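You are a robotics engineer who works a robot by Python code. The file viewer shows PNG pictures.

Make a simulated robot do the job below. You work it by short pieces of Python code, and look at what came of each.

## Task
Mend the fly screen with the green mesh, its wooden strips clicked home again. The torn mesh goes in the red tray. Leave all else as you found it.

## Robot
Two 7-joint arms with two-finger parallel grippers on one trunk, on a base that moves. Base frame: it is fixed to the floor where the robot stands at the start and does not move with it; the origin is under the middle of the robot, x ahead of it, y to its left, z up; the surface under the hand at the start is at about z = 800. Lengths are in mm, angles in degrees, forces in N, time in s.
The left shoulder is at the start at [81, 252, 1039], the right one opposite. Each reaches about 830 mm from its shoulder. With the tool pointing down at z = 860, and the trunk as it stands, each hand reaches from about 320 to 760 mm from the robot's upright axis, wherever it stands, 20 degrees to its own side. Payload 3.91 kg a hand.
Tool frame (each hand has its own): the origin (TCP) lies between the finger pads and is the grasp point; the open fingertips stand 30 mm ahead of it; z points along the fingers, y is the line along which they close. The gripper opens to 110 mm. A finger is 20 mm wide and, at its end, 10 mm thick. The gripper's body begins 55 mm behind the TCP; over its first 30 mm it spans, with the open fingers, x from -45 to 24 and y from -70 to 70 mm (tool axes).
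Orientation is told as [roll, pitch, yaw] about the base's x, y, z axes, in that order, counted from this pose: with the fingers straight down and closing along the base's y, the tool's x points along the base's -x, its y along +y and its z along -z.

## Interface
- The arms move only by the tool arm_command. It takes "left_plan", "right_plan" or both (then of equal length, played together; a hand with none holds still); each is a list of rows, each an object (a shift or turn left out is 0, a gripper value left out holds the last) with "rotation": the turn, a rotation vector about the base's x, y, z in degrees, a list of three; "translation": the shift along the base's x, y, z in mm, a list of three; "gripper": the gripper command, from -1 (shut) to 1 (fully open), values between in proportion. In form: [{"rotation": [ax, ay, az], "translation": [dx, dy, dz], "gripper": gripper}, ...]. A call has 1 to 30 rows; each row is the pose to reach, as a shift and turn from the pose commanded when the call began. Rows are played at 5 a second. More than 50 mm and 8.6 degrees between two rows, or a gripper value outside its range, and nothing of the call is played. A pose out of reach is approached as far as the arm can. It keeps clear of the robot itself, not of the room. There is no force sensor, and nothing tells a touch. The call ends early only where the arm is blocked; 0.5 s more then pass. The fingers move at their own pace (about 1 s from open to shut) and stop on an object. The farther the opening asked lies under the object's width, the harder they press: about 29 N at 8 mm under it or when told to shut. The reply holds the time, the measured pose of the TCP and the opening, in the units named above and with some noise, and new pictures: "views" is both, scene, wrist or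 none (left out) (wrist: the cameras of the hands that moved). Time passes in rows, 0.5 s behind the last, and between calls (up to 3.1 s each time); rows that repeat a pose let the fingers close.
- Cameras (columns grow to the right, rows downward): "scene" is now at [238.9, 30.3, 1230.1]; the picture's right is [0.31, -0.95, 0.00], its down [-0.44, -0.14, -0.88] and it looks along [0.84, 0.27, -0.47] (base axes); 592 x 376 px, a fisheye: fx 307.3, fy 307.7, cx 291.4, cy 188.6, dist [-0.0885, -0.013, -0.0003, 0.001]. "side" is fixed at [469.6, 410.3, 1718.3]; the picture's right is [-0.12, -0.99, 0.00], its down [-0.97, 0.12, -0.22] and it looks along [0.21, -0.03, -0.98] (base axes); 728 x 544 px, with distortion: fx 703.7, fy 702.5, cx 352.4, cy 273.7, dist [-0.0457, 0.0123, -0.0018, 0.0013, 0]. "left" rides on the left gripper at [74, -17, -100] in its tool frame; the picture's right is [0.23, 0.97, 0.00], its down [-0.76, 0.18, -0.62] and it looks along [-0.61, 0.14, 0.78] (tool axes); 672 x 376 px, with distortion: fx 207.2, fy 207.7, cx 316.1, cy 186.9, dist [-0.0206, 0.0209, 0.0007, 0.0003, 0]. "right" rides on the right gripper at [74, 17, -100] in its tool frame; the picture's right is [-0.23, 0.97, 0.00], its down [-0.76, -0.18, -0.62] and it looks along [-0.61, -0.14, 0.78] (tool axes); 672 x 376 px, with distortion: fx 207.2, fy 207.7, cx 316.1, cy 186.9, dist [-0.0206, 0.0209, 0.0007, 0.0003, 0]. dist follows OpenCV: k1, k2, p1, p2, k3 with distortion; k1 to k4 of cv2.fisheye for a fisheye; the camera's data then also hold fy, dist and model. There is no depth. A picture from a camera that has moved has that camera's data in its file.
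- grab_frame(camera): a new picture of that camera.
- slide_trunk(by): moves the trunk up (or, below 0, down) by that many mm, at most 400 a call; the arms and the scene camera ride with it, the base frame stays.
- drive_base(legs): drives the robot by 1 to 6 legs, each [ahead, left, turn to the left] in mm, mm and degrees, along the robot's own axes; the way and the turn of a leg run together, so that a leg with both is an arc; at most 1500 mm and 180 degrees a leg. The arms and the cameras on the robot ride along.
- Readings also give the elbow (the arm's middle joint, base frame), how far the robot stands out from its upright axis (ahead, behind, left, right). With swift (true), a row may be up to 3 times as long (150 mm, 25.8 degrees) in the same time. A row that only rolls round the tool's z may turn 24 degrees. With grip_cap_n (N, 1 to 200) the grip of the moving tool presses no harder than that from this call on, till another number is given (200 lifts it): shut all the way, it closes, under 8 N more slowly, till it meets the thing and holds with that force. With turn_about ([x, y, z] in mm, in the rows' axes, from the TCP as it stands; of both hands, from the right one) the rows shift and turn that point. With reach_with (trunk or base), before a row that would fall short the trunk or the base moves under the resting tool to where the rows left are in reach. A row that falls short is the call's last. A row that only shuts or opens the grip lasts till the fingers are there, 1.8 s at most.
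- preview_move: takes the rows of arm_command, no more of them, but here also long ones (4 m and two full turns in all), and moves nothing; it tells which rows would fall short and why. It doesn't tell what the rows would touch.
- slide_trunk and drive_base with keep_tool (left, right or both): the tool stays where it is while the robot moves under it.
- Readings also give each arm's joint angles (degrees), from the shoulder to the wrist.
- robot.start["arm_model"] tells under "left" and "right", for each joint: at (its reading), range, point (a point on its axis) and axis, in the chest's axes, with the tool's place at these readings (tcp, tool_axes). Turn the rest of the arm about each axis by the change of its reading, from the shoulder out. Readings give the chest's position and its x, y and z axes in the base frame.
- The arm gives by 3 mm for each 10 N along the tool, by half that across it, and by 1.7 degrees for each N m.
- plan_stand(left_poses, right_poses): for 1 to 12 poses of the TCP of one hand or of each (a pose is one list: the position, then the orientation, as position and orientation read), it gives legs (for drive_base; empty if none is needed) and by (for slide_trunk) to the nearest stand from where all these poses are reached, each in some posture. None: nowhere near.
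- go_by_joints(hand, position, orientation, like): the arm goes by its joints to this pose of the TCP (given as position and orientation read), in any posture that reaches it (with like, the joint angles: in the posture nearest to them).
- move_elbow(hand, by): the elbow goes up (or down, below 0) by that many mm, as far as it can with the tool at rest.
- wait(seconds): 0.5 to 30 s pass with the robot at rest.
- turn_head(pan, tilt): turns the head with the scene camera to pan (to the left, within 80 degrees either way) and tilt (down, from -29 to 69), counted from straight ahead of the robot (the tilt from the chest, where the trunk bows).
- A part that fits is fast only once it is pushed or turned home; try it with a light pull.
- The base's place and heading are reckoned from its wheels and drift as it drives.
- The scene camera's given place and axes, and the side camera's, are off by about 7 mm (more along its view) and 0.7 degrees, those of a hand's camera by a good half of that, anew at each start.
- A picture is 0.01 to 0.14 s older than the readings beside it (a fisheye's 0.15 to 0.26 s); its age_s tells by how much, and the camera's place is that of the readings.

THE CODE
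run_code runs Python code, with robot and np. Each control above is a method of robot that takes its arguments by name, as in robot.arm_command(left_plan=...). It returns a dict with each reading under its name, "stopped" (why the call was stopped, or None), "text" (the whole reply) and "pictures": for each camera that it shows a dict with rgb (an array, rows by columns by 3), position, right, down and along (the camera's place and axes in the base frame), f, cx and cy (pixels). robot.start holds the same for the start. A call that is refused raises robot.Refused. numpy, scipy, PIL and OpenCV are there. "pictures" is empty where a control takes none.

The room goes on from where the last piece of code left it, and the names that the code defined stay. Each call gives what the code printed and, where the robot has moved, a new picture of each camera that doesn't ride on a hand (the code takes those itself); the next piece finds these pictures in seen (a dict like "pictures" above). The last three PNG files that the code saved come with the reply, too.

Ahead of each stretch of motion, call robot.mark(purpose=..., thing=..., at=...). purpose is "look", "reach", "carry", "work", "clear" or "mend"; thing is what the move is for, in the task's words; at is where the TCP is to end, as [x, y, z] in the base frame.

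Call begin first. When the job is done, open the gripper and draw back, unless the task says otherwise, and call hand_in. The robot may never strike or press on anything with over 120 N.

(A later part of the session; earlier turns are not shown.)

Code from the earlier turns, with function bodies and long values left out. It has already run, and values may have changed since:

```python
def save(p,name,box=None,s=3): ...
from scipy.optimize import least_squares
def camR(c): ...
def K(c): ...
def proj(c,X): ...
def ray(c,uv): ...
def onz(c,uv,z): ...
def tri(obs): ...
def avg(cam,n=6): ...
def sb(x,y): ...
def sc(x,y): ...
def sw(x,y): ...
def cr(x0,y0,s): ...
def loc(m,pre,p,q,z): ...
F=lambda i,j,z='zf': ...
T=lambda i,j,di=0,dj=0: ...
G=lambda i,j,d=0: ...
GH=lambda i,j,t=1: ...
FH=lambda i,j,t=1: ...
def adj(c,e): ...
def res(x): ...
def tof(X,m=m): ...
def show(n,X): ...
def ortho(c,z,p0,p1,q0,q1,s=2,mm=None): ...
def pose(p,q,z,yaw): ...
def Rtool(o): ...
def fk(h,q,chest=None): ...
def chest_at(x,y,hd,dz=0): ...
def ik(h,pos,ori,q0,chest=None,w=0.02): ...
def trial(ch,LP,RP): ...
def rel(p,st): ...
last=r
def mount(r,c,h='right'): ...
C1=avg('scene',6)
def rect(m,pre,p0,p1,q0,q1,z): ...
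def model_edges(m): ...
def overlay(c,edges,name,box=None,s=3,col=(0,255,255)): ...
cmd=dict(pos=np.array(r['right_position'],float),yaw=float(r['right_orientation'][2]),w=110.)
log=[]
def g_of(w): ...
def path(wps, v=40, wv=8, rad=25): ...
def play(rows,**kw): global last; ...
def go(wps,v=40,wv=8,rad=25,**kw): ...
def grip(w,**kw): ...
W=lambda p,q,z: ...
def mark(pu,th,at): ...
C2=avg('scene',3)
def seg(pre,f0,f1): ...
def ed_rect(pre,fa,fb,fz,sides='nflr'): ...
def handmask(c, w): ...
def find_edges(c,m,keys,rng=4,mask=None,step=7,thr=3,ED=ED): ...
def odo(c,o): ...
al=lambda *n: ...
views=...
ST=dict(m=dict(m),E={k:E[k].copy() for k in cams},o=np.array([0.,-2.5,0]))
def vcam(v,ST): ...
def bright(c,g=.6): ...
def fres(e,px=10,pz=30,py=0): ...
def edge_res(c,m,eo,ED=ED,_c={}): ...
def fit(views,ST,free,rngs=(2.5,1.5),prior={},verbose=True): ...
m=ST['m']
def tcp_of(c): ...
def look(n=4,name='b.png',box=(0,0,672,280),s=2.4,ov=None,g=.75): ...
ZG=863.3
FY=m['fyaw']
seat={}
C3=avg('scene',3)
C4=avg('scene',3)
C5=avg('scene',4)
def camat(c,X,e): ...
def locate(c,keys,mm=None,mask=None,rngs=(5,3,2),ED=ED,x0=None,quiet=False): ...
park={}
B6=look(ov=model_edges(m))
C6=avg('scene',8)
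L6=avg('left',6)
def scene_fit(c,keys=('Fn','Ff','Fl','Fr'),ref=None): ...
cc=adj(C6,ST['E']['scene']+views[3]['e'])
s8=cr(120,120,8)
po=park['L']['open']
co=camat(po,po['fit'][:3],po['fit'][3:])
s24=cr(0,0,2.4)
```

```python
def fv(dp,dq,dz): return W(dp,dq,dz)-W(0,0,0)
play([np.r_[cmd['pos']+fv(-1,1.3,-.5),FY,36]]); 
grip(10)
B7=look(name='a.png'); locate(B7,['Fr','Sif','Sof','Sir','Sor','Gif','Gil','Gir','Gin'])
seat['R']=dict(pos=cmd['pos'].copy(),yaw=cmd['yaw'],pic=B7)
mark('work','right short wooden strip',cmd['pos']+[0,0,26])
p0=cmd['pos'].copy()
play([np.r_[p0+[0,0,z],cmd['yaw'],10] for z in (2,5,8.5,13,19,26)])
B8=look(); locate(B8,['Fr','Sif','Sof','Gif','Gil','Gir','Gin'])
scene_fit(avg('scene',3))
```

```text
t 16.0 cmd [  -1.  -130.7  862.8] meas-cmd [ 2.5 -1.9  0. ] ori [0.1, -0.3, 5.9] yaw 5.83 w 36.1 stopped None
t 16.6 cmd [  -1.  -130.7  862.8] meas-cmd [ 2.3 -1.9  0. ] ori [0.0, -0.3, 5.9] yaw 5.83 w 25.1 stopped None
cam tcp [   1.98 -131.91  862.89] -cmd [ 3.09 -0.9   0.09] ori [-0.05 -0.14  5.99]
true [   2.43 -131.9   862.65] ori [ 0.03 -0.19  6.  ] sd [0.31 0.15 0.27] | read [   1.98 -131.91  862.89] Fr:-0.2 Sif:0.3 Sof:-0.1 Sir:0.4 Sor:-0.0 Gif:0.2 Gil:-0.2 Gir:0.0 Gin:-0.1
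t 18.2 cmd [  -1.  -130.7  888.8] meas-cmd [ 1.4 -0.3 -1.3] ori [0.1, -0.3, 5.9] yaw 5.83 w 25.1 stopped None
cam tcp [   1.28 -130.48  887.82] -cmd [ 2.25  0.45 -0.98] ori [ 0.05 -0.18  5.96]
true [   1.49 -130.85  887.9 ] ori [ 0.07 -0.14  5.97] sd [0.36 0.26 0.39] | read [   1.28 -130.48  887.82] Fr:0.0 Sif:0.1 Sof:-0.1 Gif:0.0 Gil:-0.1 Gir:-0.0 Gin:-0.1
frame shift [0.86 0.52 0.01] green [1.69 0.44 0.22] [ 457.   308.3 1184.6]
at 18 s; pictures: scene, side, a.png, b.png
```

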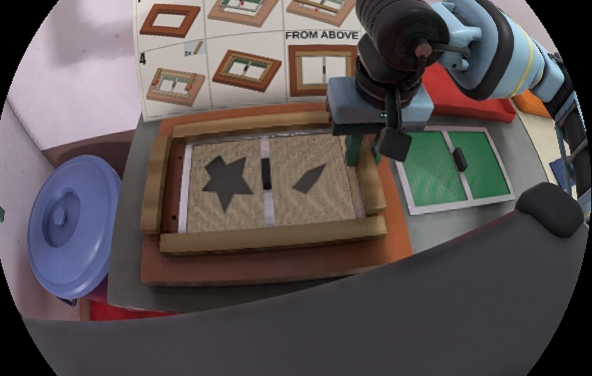

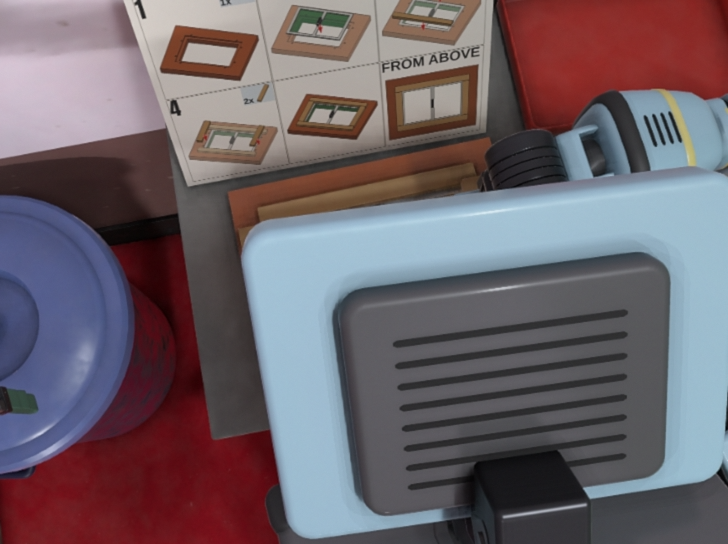

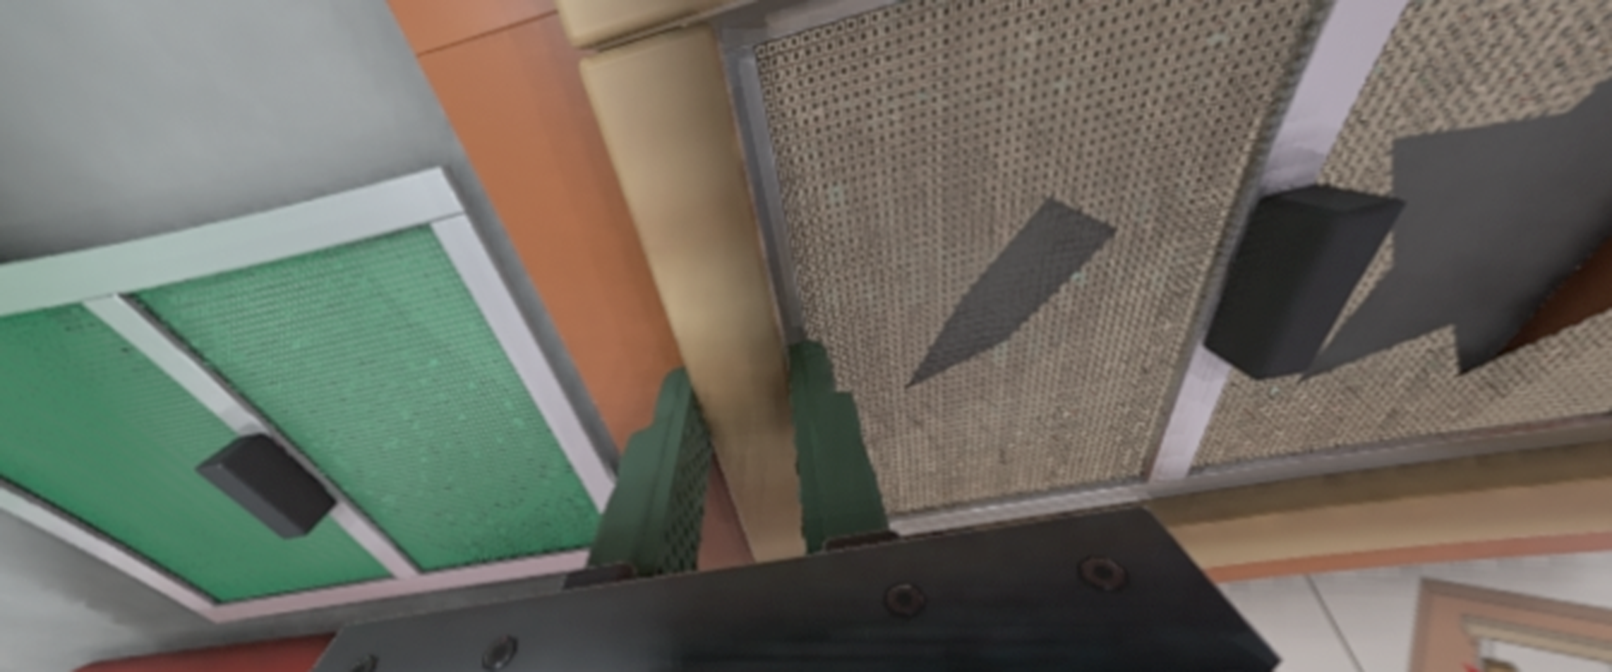

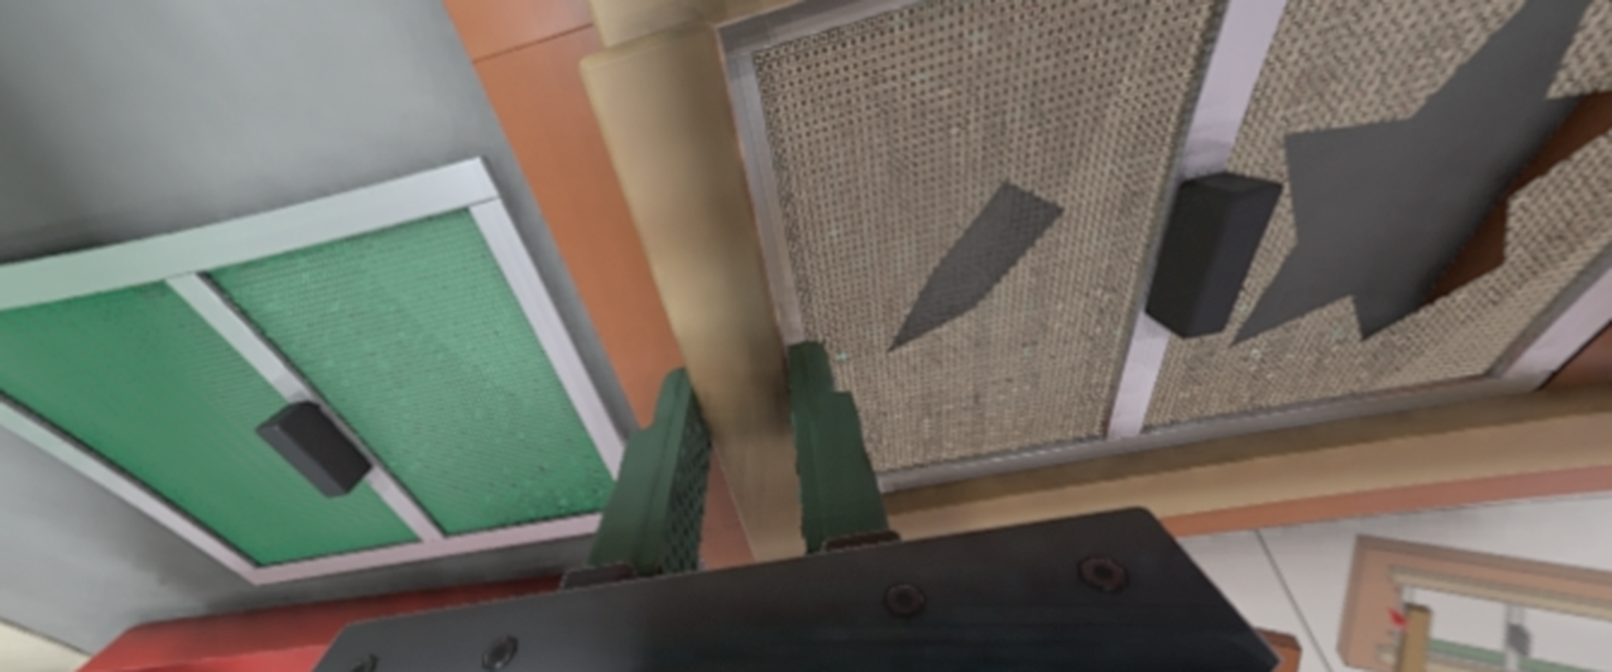

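```python
mark('carry','right short wooden strip',W(0,-160,872.3))
go([(W(-1,-159.5,888),FY,10),(W(-1,-159.5,872.3),FY,10)],v=14,rad=10)
park['R']=dict(pos=cmd['pos'].copy(),yaw=cmd['yaw'],pic=look(name='a.png'))
locate(park['R']['pic'],['Fr','Sif','Sof','Gif','Gil','Gir','Gin'])
```

```text
t 19.4 cmd [  -1.  -159.5  872.3] meas-cmd [ 2.2  1.1 -0.4] ori [0.1, -0.2, 5.9] yaw 5.83 w 25.1 stopped None
cam tcp [   1.47 -159.42  872.32] -cmd [2.45 0.33 0.02] ori [ 0.02 -0.25  6.02]
true [   1.99 -158.64  872.62] ori [ 0.04 -0.23  5.95] sd [0.3  0.21 0.33] | read [   1.47 -159.42  872.32] Fr:0.0 Sif:0.2 Sof:-0.2 Gif:0.1 Gil:0.0 Gir:-0.0 Gin:-0.0
at 19 s; pictures: scene, side, a.png
```

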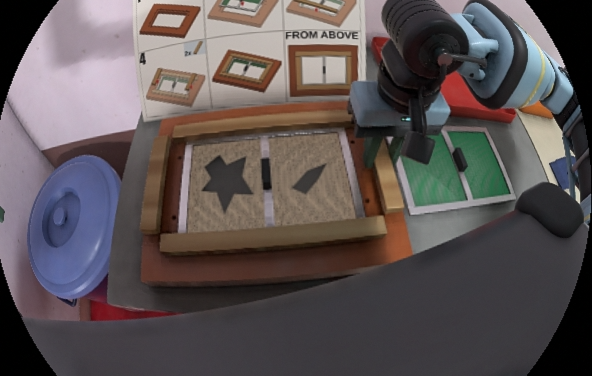

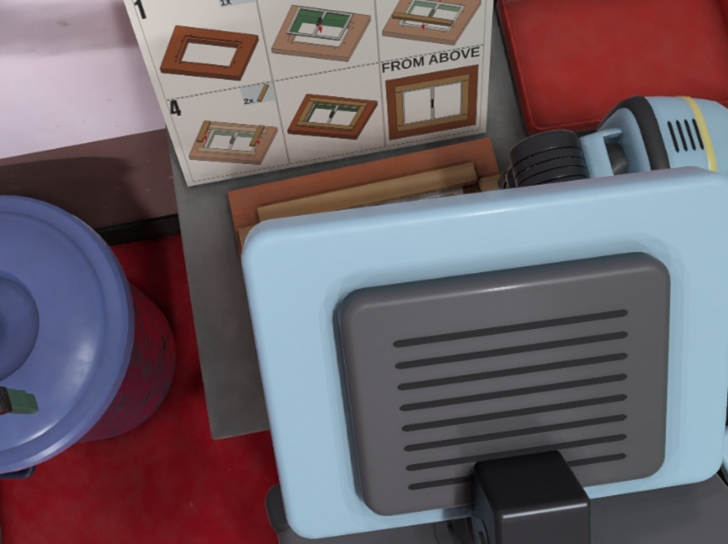

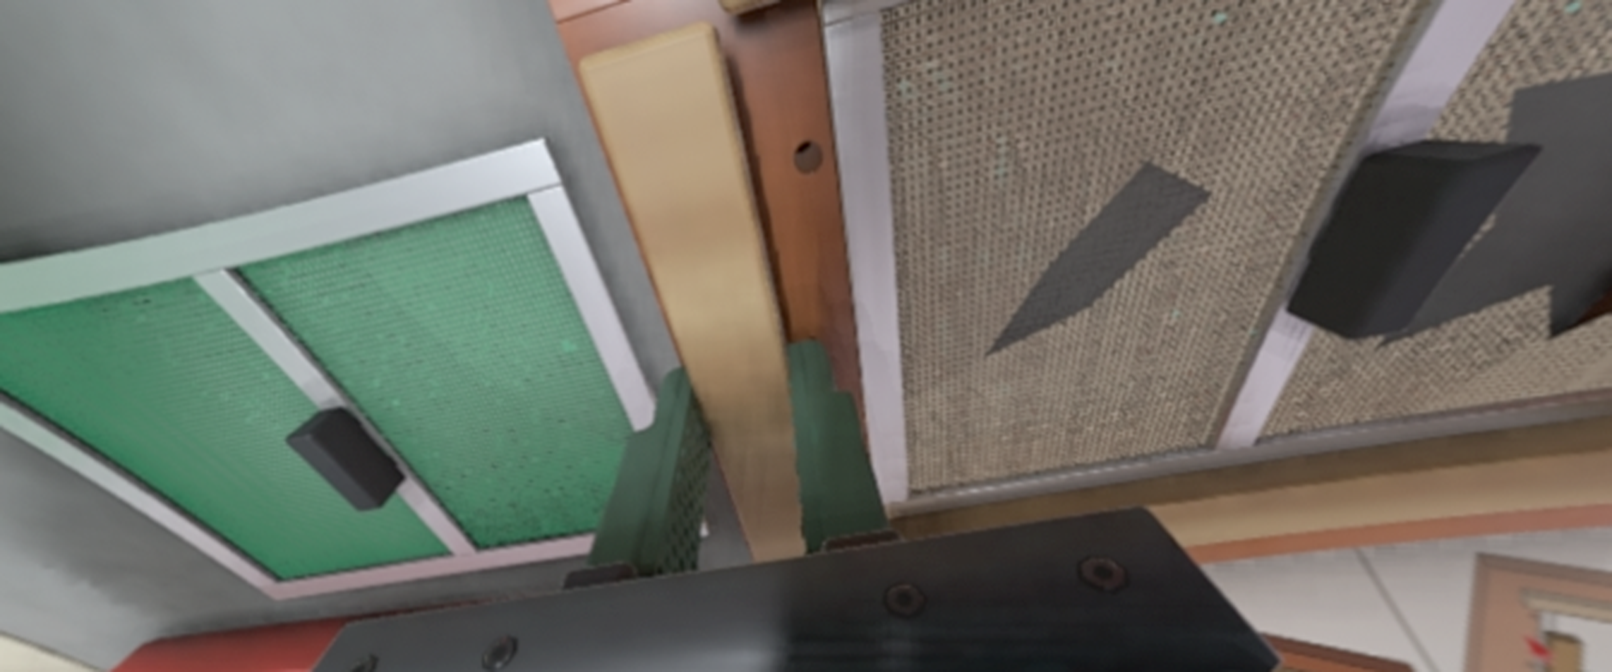

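```python
mark('clear','right short wooden strip',W(0,-160,905))
grip(44)
park['R']['open']=look(name='a.png')
YL=FY-90
mark('reach','far long wooden strip',W(92,0,ZG))
go([(W(-1,-159.5,903),FY,44),(W(5,-150,905),FY-4,44),(W(89.5,0,903),YL,46),(W(89.5,0,ZG),YL,46)],v=45,wv=8.2,rad=20)
B9=look(ov=model_edges(m))
locate(B9,['Ff','Fn','Sif','Sof','Sin','Gif','Gir','Gin'])
```

```text
t 19.9 cmd [  -1.  -159.5  872.3] meas-cmd [ 1.6  1.7 -1.6] ori [0.1, -0.2, 5.9] yaw 5.83 w 44.1 stopped None
cam tcp [   1.28 -157.85  871.2 ] -cmd [ 2.1   1.87 -1.1 ] ori [ 0.06 -0.17  6.  ]
t 23.6 cmd [ 89.5  -0.  863.3] meas-cmd [ 2.7  0.3 -1. ] ori [0.0, -0.1, -84.5] yaw -84.17 w 45.3 stopped None
cam tcp [ 92.58  -0.37 861.86] -cmd [ 3.1  -0.05 -1.44] ori [ -0.13  -0.09 -84.41]
true [ 92.59  -0.37 862.92] ori [ -0.04  -0.09 -84.45] sd [0.24 1.99 0.28] | read [ 92.58  -0.37 861.86] Ff:0.1 Fn:0.0 Sif:-0.0 Sof:-1.9 Sin:1.3
at 24 s; pictures: scene, side, a.png, b.png
```

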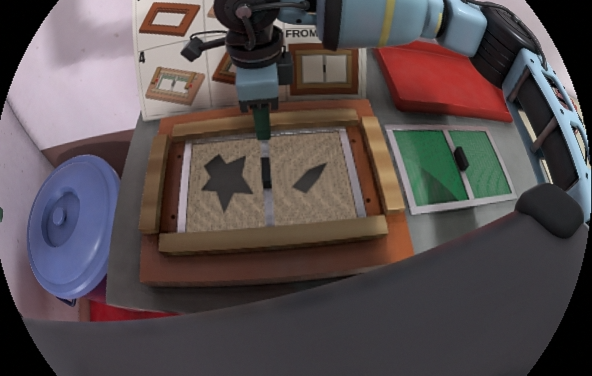

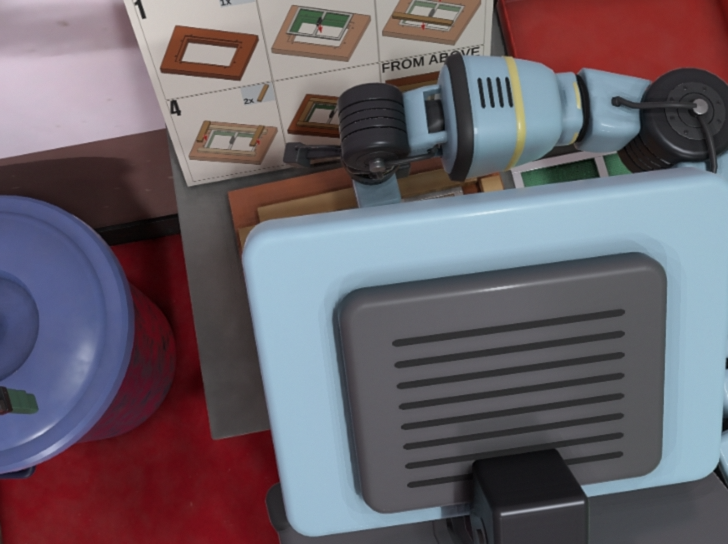

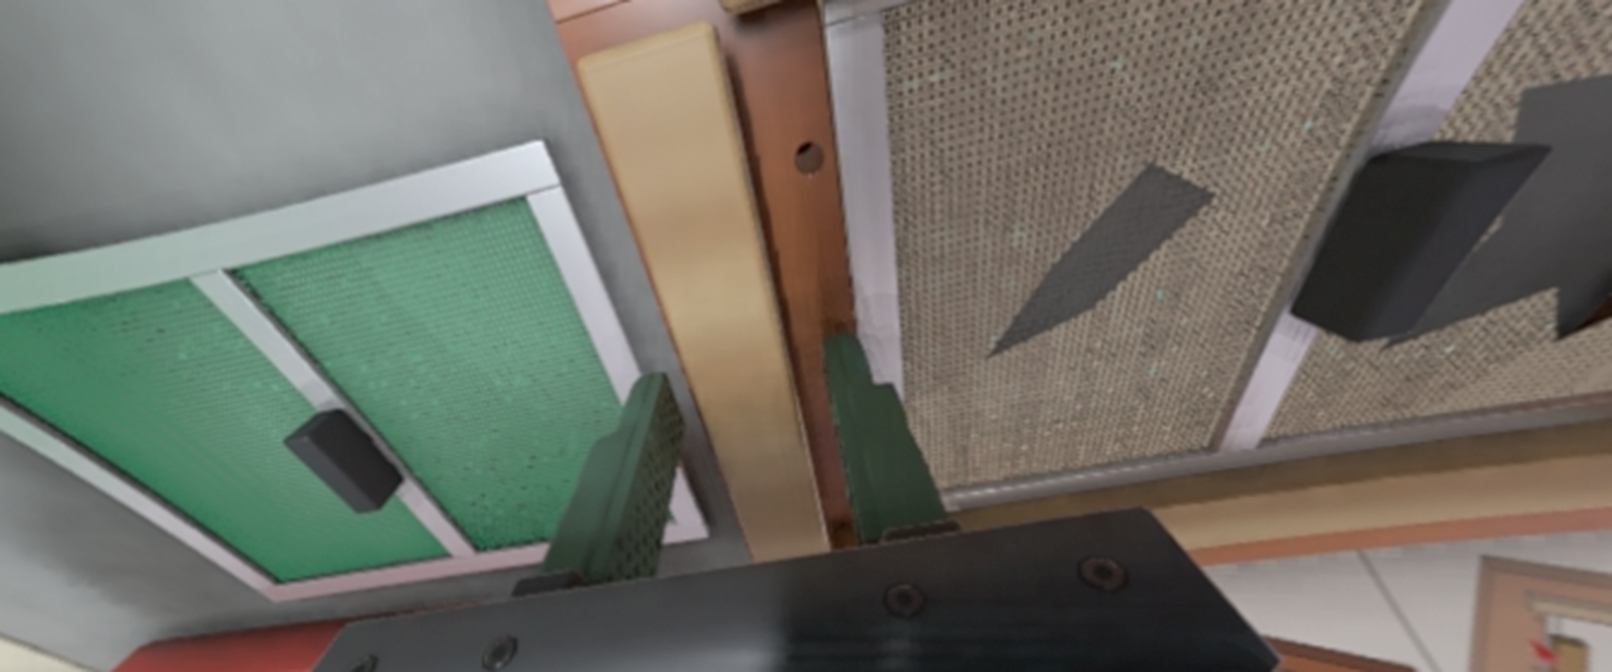

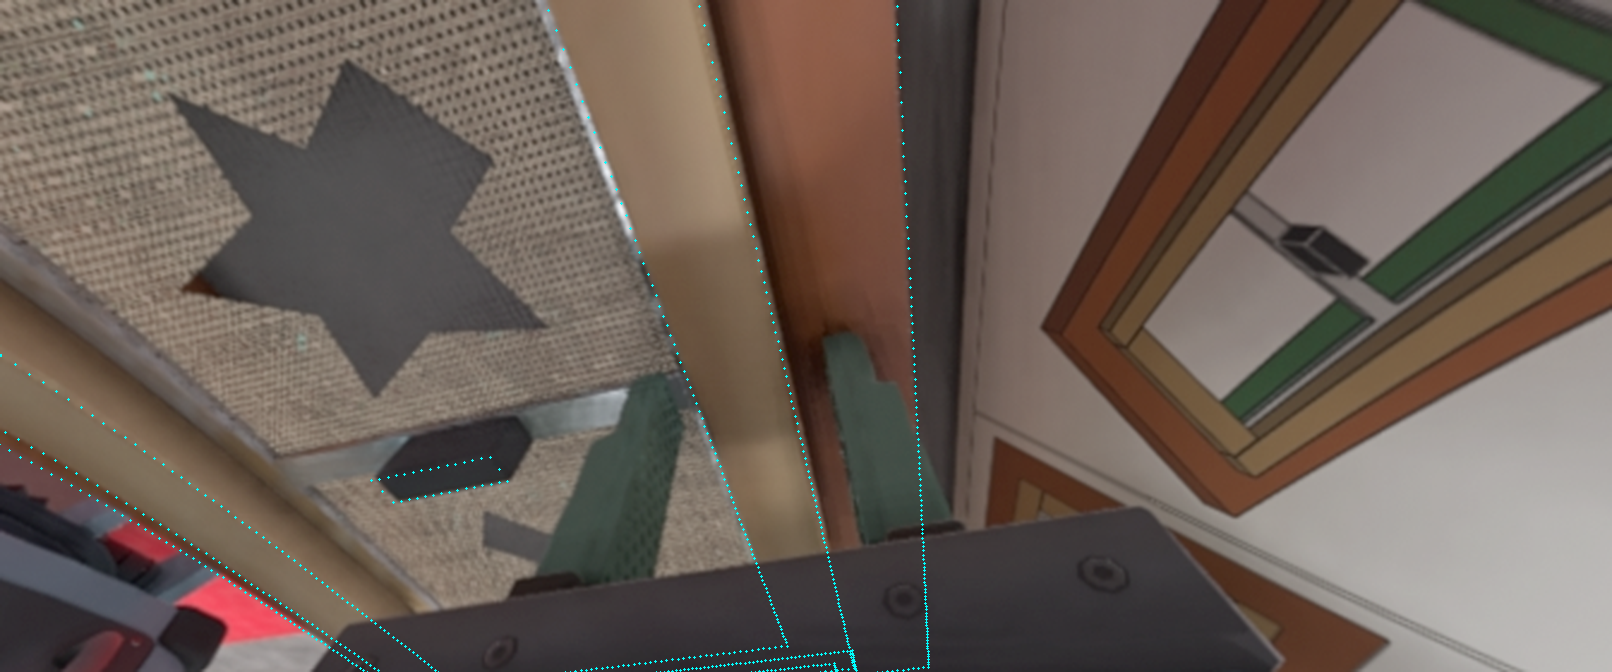

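```python
play([np.r_[cmd['pos']+fv(-.5,0,0),YL+.25,36],np.r_[cmd['pos']+fv(-.5,0,0),YL+.25,10],np.r_[cmd['pos']+fv(-.5,0,0),YL+.25,10]])
B10=look(name='a.png'); C10=avg('scene',6)
seat['F']=dict(pos=cmd['pos'].copy(),yaw=cmd['yaw'],pic=B10,scene=C10)
assert 22<last['right_width']<27
mark('work','far long wooden strip',cmd['pos']+[0,0,22])
p0=cmd['pos'].copy()
play([np.r_[p0+[0,0,z],cmd['yaw'],10] for z in (2,5,8.5,13,18,22)])
B11=look(); C11=avg('scene',6)
locate(B10,['Ff','Fn','Sin']);locate(B11,['Ff','Fn','Sin']);scene_fit(C11)
save(np.vstack([bright(C10)[85:185,130:420],bright(C11)[85:185,130:420]]),'c.png',None,5)
```

```text
t 24.5 cmd [ 89.   -0.  863.3] meas-cmd [ 1.7  0.8 -1.5] ori [0.1, -0.1, -83.8] yaw -83.92 w 25.4 stopped None
cam tcp [ 91.21   0.04 862.49] -cmd [ 2.2   0.27 -0.81] ori [  0.06  -0.09 -83.98]
t 26.1 cmd [ 89.   -0.  885.3] meas-cmd [ 0.6  3.  -3. ] ori [0.0, -0.1, -83.8] yaw -83.92 w 25.4 stopped None
cam tcp [ 89.94   1.12 885.06] -cmd [ 0.82  1.21 -0.24] ori [ -0.02  -0.04 -83.86]
true [ 92.29   0.04 862.16] ori [ -0.11  -0.15 -84.01] sd [0.3  1.99 0.39] | read [ 91.21   0.04 862.49] Ff:-0.0 Fn:-0.5 Sin:0.3
true [ 89.98   1.12 885.35] ori [  0.15   0.03 -83.84] sd [0.34 1.99 0.39] | read [ 89.94   1.12 885.06] Ff:0.0 Fn:0.8 Sin:-0.2
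frame shift [ 0.64  0.45 -0.02] green [1.79 0.29 0.05] [ 458.   308.6 1180.7]
at 26 s; pictures: scene, side, a.png, b.png, c.png
```

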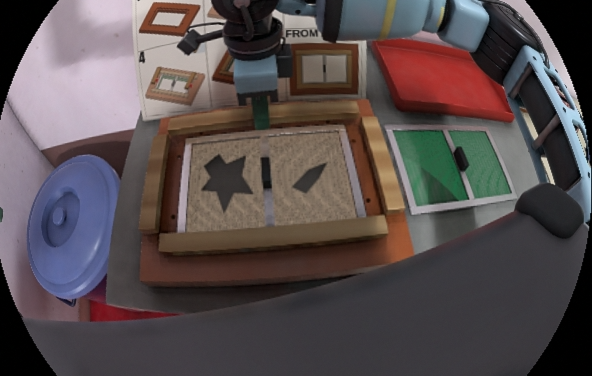

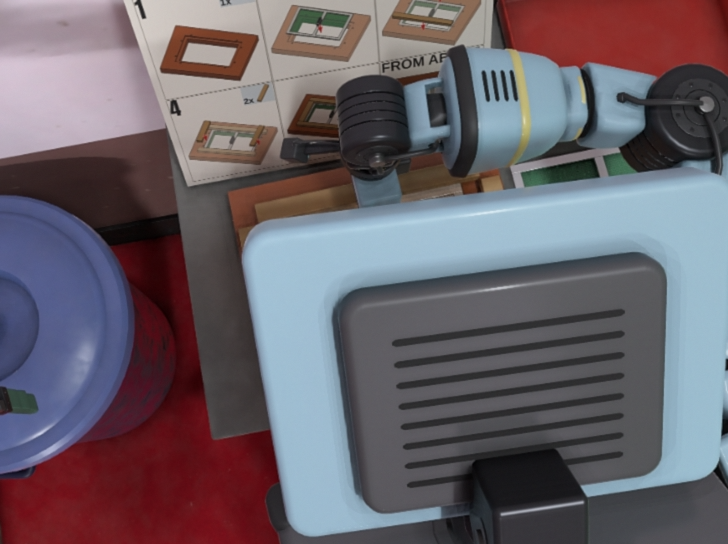

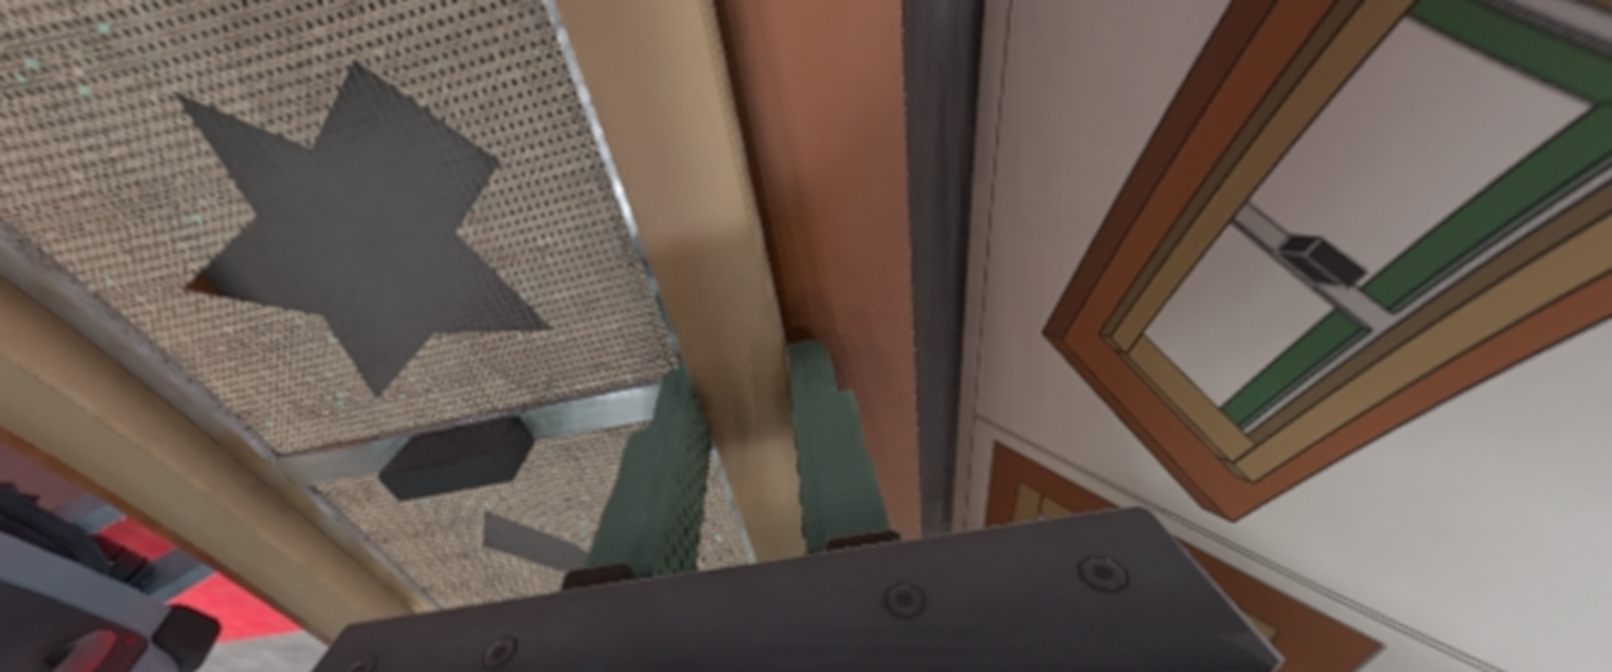

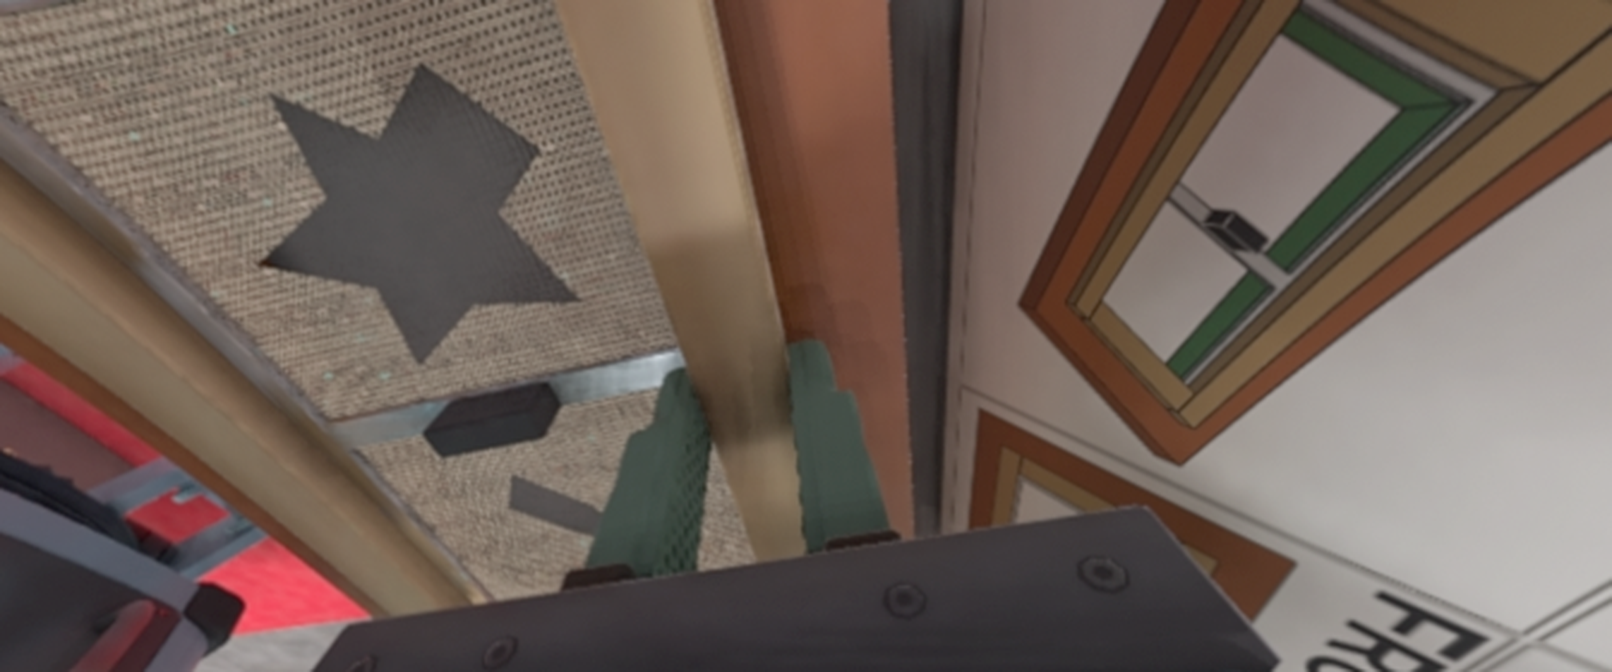

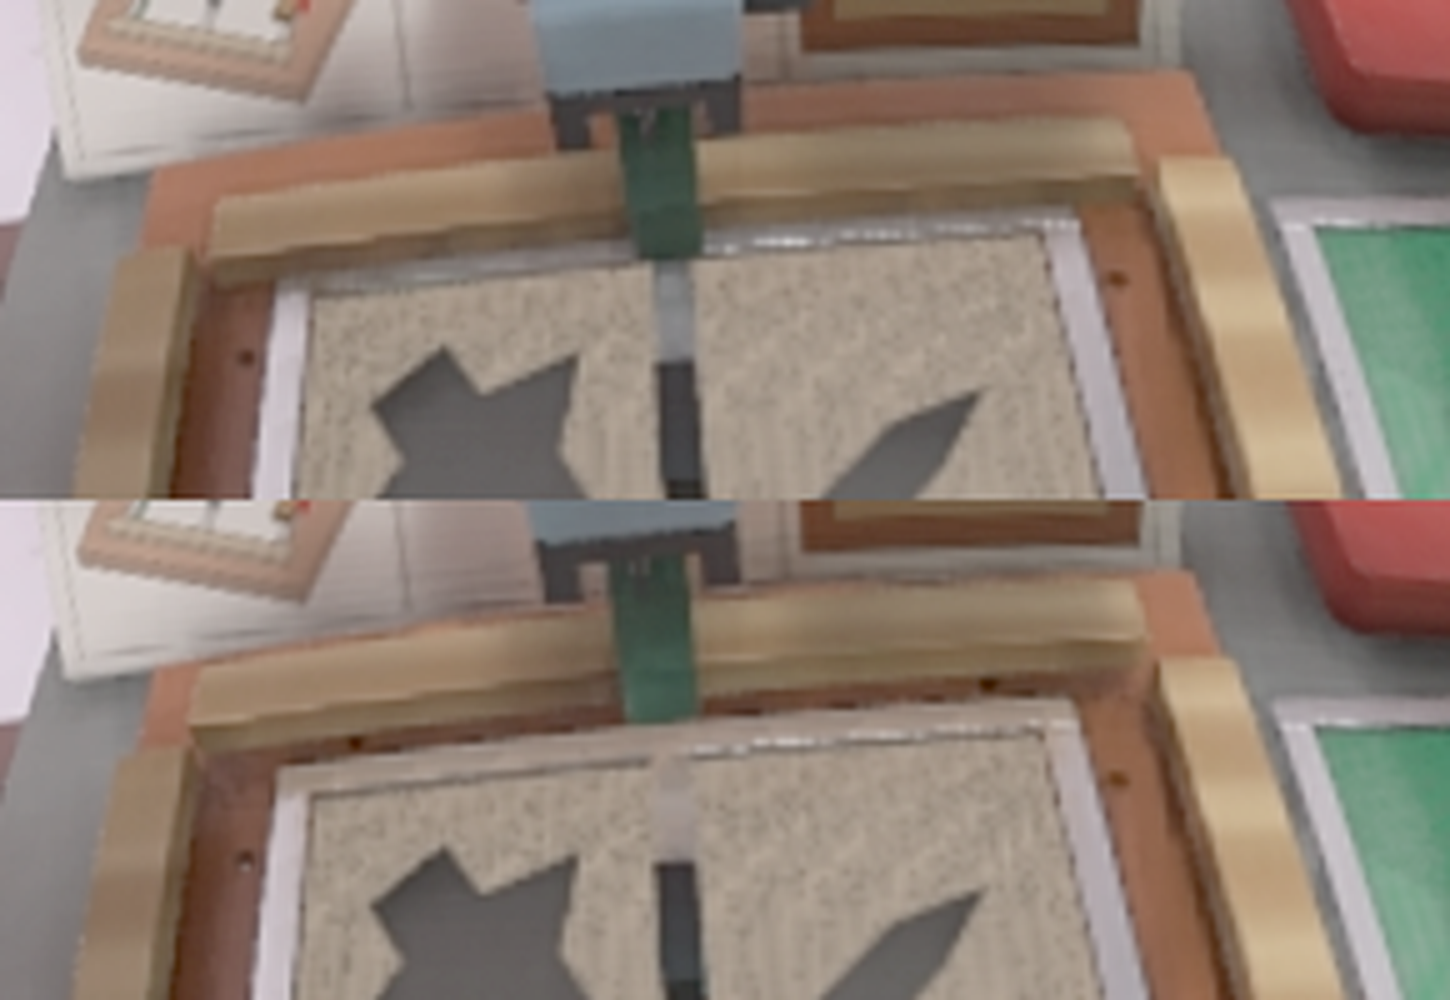

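```python
mark('carry','far long wooden strip',W(119,0,872.6))
go([(W(117,0,885),cmd['yaw'],10),(W(117,0,872.6),cmd['yaw'],10)],v=14,rad=9)
park['F']=dict(pos=cmd['pos'].copy(),yaw=cmd['yaw'],pic=look(name='a.png'),scene=avg('scene',6))
locate(park['F']['pic'],['Ff','Fn','Sin'])
save(bright(park['F']['scene'])[85:185,130:420],'c.png',None,5)
```

```text
t 27.4 cmd [117.   -0.  872.6] meas-cmd [ 2.5  0.5 -1.8] ori [0.1, -0.1, -83.8] yaw -83.92 w 25.4 stopped None
cam tcp [120.74  -0.36 871.45] -cmd [ 3.76  0.02 -1.15] ori [  0.02   0.03 -83.98]
true [120.17  -0.36 871.66] ori [ -0.13  -0.04 -83.99] sd [0.3  1.99 0.54] | read [120.74  -0.36 871.45] Ff:-0.0 Fn:-0.4 Sin:0.4
at 27 s; pictures: scene, side, a.png, c.png
```

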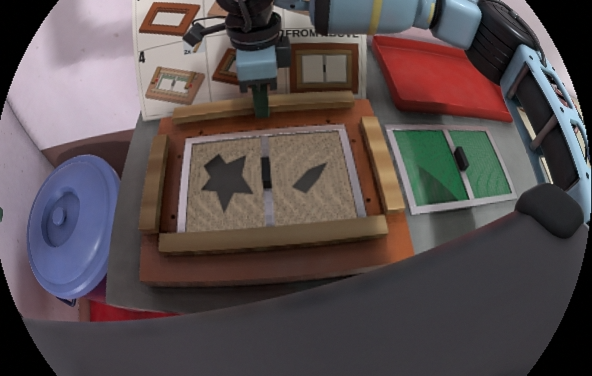

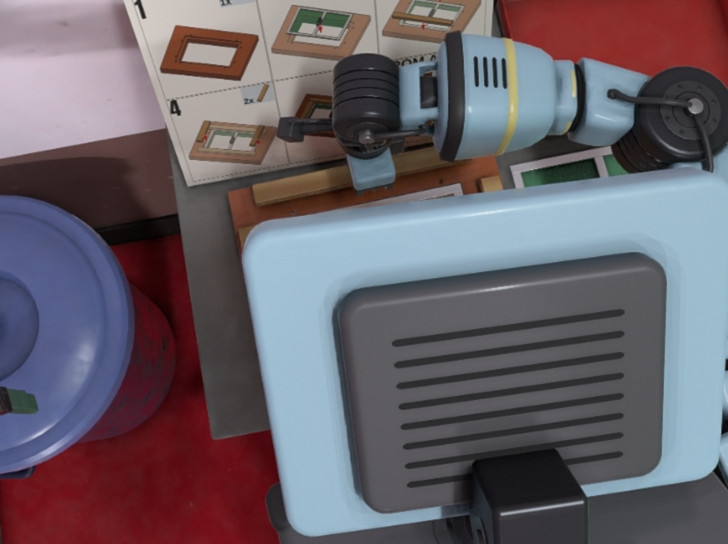

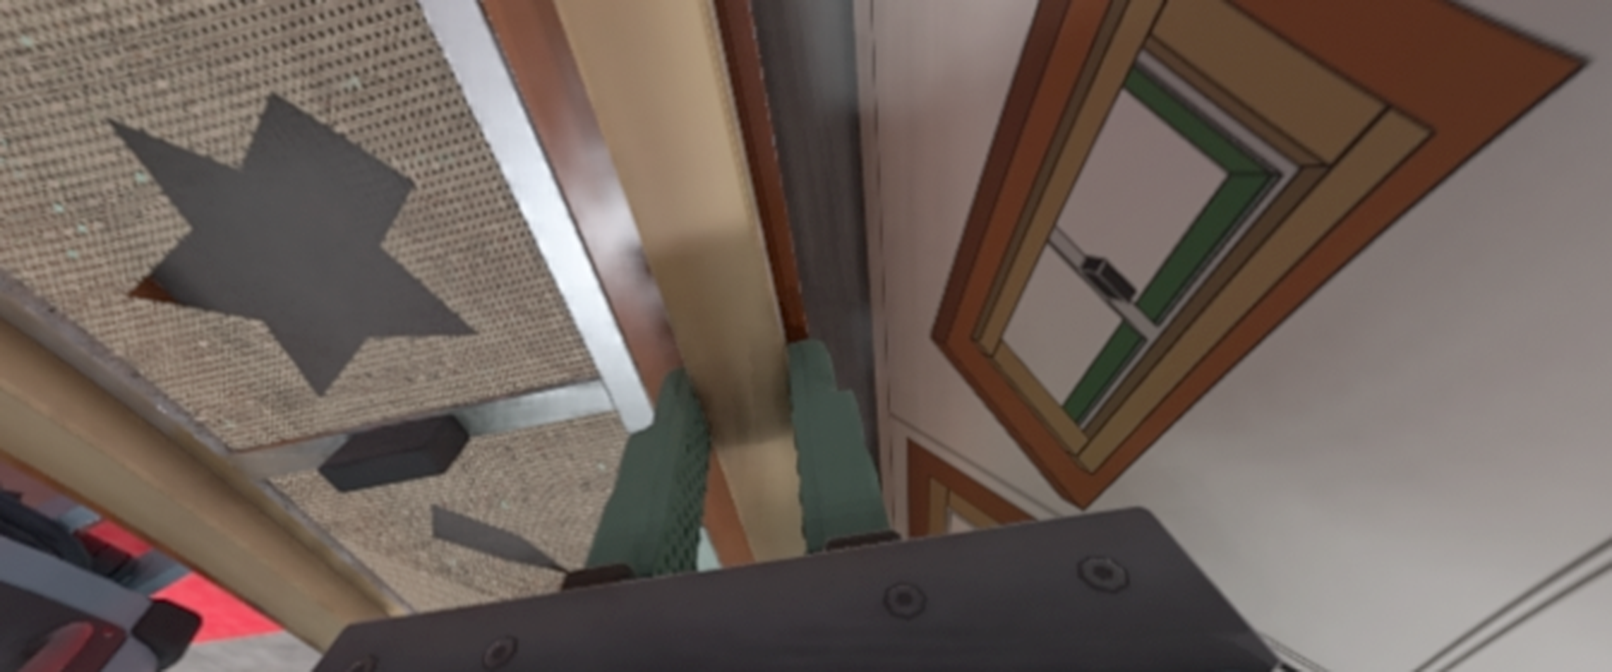

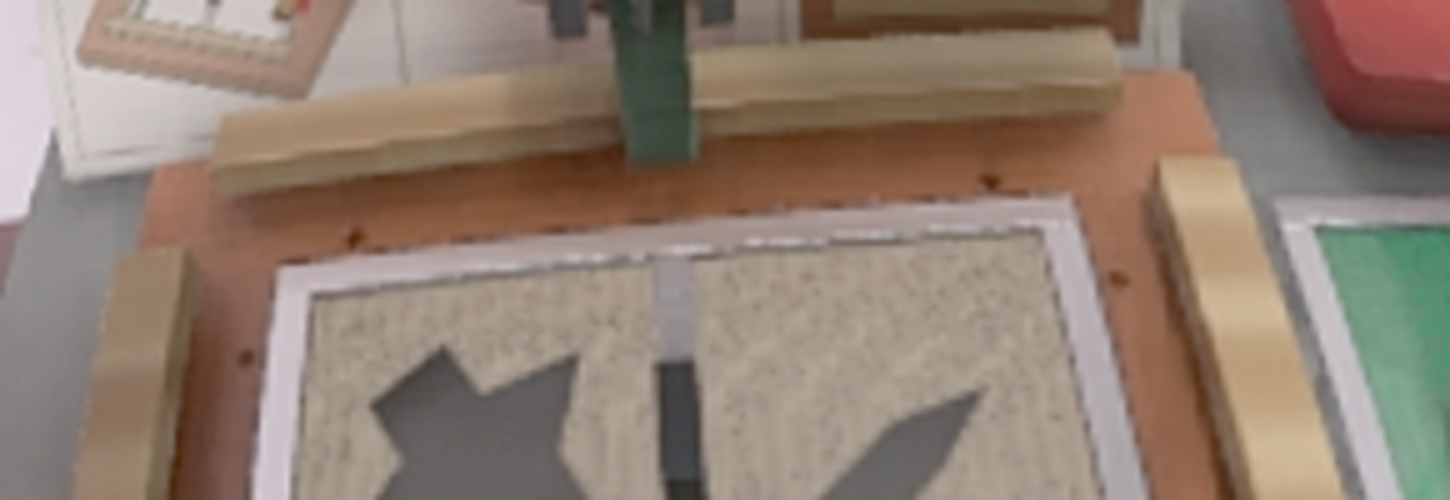

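```python
mark('clear','far long wooden strip',W(119,0,903))
grip(44)
park['F']['open']=look(name='a.png')
mark('reach','near long wooden strip',W(-92,0,ZG))
YL=cmd['yaw']
go([(W(117,0,905),YL,44),(W(-94,0,903),YL,46),(W(-94,0,ZG+.4),YL,46)],v=45,rad=18)
B12=look(ov=model_edges(m))
locate(B12,['Ff','Fn','Sin','Son'])
```

```text
t 28.0 cmd [117.   -0.  872.6] meas-cmd [ 2.9  0.2 -2.7] ori [0.3, -0.1, -84.0] yaw -83.92 w 44.2 stopped None
cam tcp [119.44  -0.1  870.93] -cmd [ 2.44  0.15 -1.67] ori [  0.27  -0.09 -83.88]
t 30.4 cmd [-94.    0.  863.7] meas-cmd [ 0.7  1.9 -1.1] ori [0.2, 0.0, -84.1] yaw -83.92 w 44.9 stopped None
cam tcp [-92.3    1.54 863.17] -cmd [ 1.54  1.7  -0.53] ori [  0.13   0.15 -84.05]
true [-92.24   1.54 861.2 ] ori [ -0.06   0.25 -84.07] sd [0.25 1.99 0.26] | read [-92.3    1.54 863.17] Ff:-0.0 Fn:-0.2 Sin:-0.1 Son:1.4
at 30 s; pictures: scene, side, a.png, b.png
```

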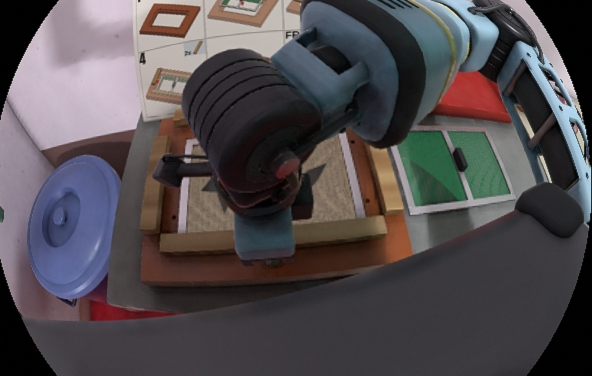

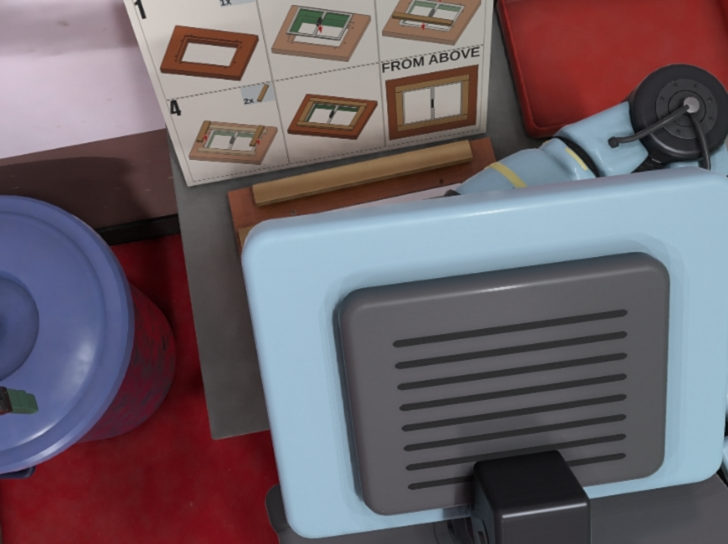

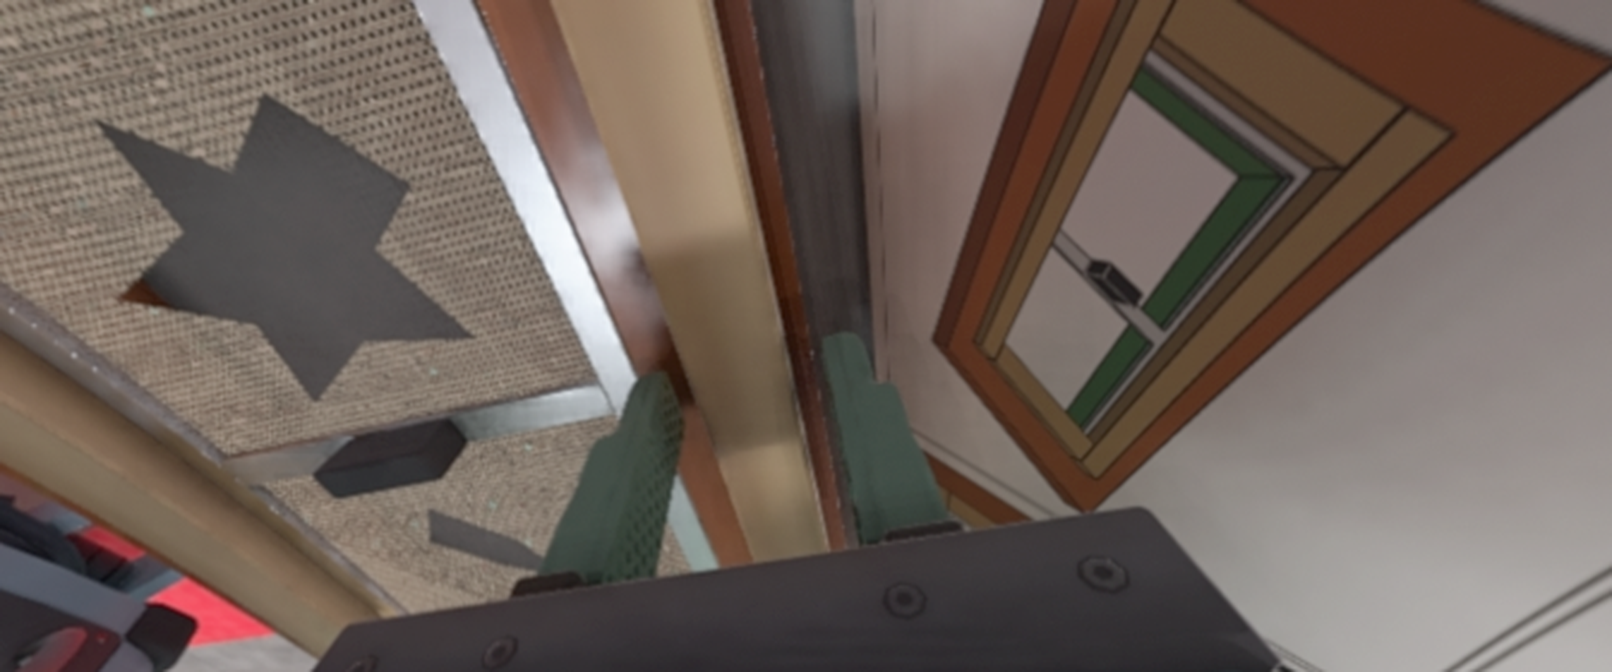

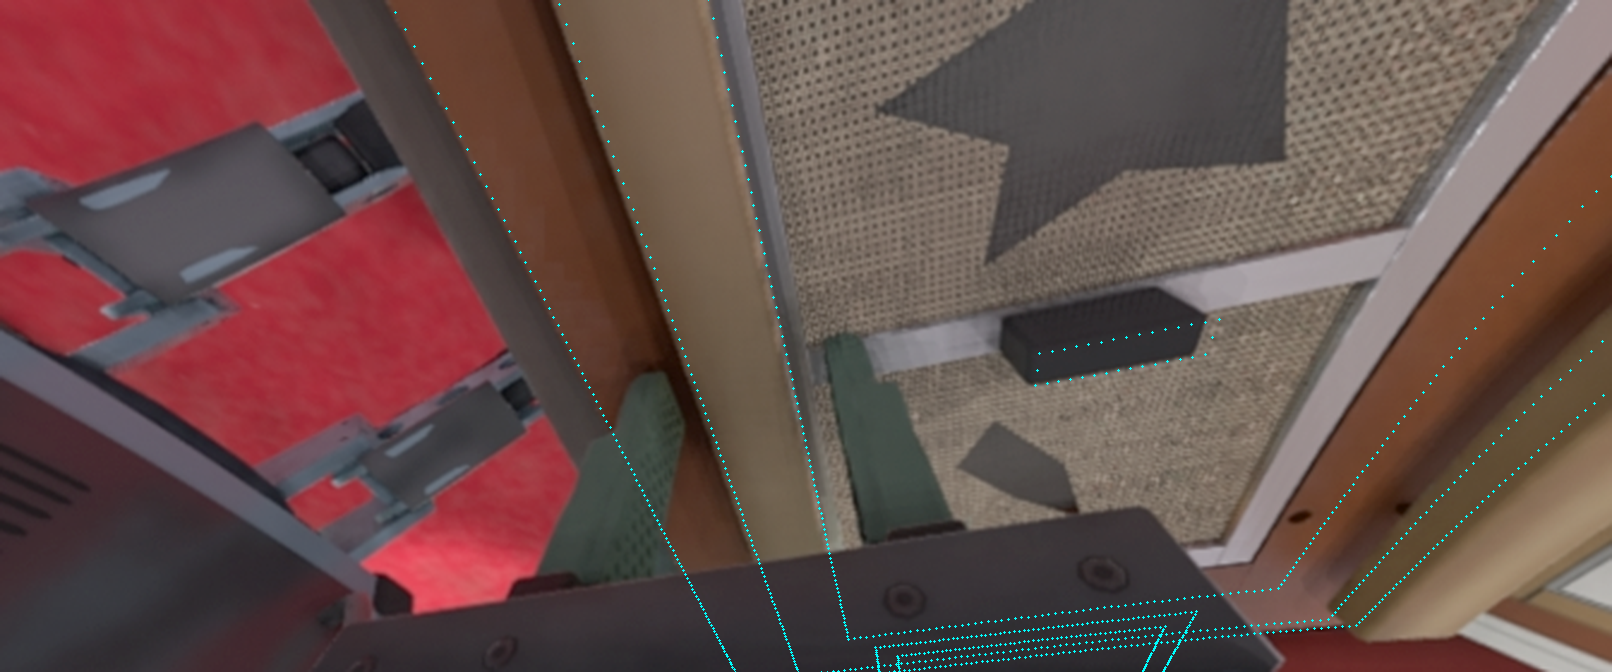

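```python
grip(10)
B13=look(name='a.png'); C13=avg('scene',6)
seat['N']=dict(pos=cmd['pos'].copy(),yaw=cmd['yaw'],pic=B13,scene=C13)
assert 22<last['right_width']<27
mark('work','near long wooden strip',cmd['pos']+[0,0,22])
p0=cmd['pos'].copy()
play([np.r_[p0+[0,0,z],cmd['yaw'],10] for z in (2,5,8.5,13,18,22)])
B14=look(); C14=avg('scene',6)
locate(B13,['Ff','Fn']);locate(B14,['Ff','Fn']);scene_fit(C14)
save(np.vstack([bright(C13)[190:290,130:420],bright(C14)[190:290,130:420]]),'c.png',None,5)
```

```text
t 31.2 cmd [-94.    0.  863.7] meas-cmd [ 0.2  1.8 -1. ] ori [0.1, 0.0, -84.1] yaw -83.92 w 25.0 stopped None
cam tcp [-92.87   1.49 863.19] -cmd [ 0.97  1.6  -0.51] ori [  0.03   0.16 -84.04]
t 32.9 cmd [-94.    0.  885.7] meas-cmd [ 0.3  1.5 -1.7] ori [0.2, 0.0, -84.1] yaw -83.92 w 25.0 stopped None
cam tcp [-92.75   1.96 883.82] -cmd [ 1.04  2.07 -1.88] ori [  0.03   0.13 -84.16]
true [-93.34   1.49 860.83] ori [ -0.02   0.21 -84.06] sd [0.45 1.99 0.48] | read [-92.87   1.49 863.19] Ff:-0.0 Fn:0.0
true [-92.21   1.96 884.2 ] ori [  0.05   0.2  -84.16] sd [0.46 1.99 0.46] | read [-92.75   1.96 883.82] Ff:0.0 Fn:0.0
frame shift [0.79 0.68 0.01] green [1.78 0.39 0.1 ] [ 457.2  308.3 1184.1]
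at 33 s; pictures: scene, side, a.png, b.png, c.png
```

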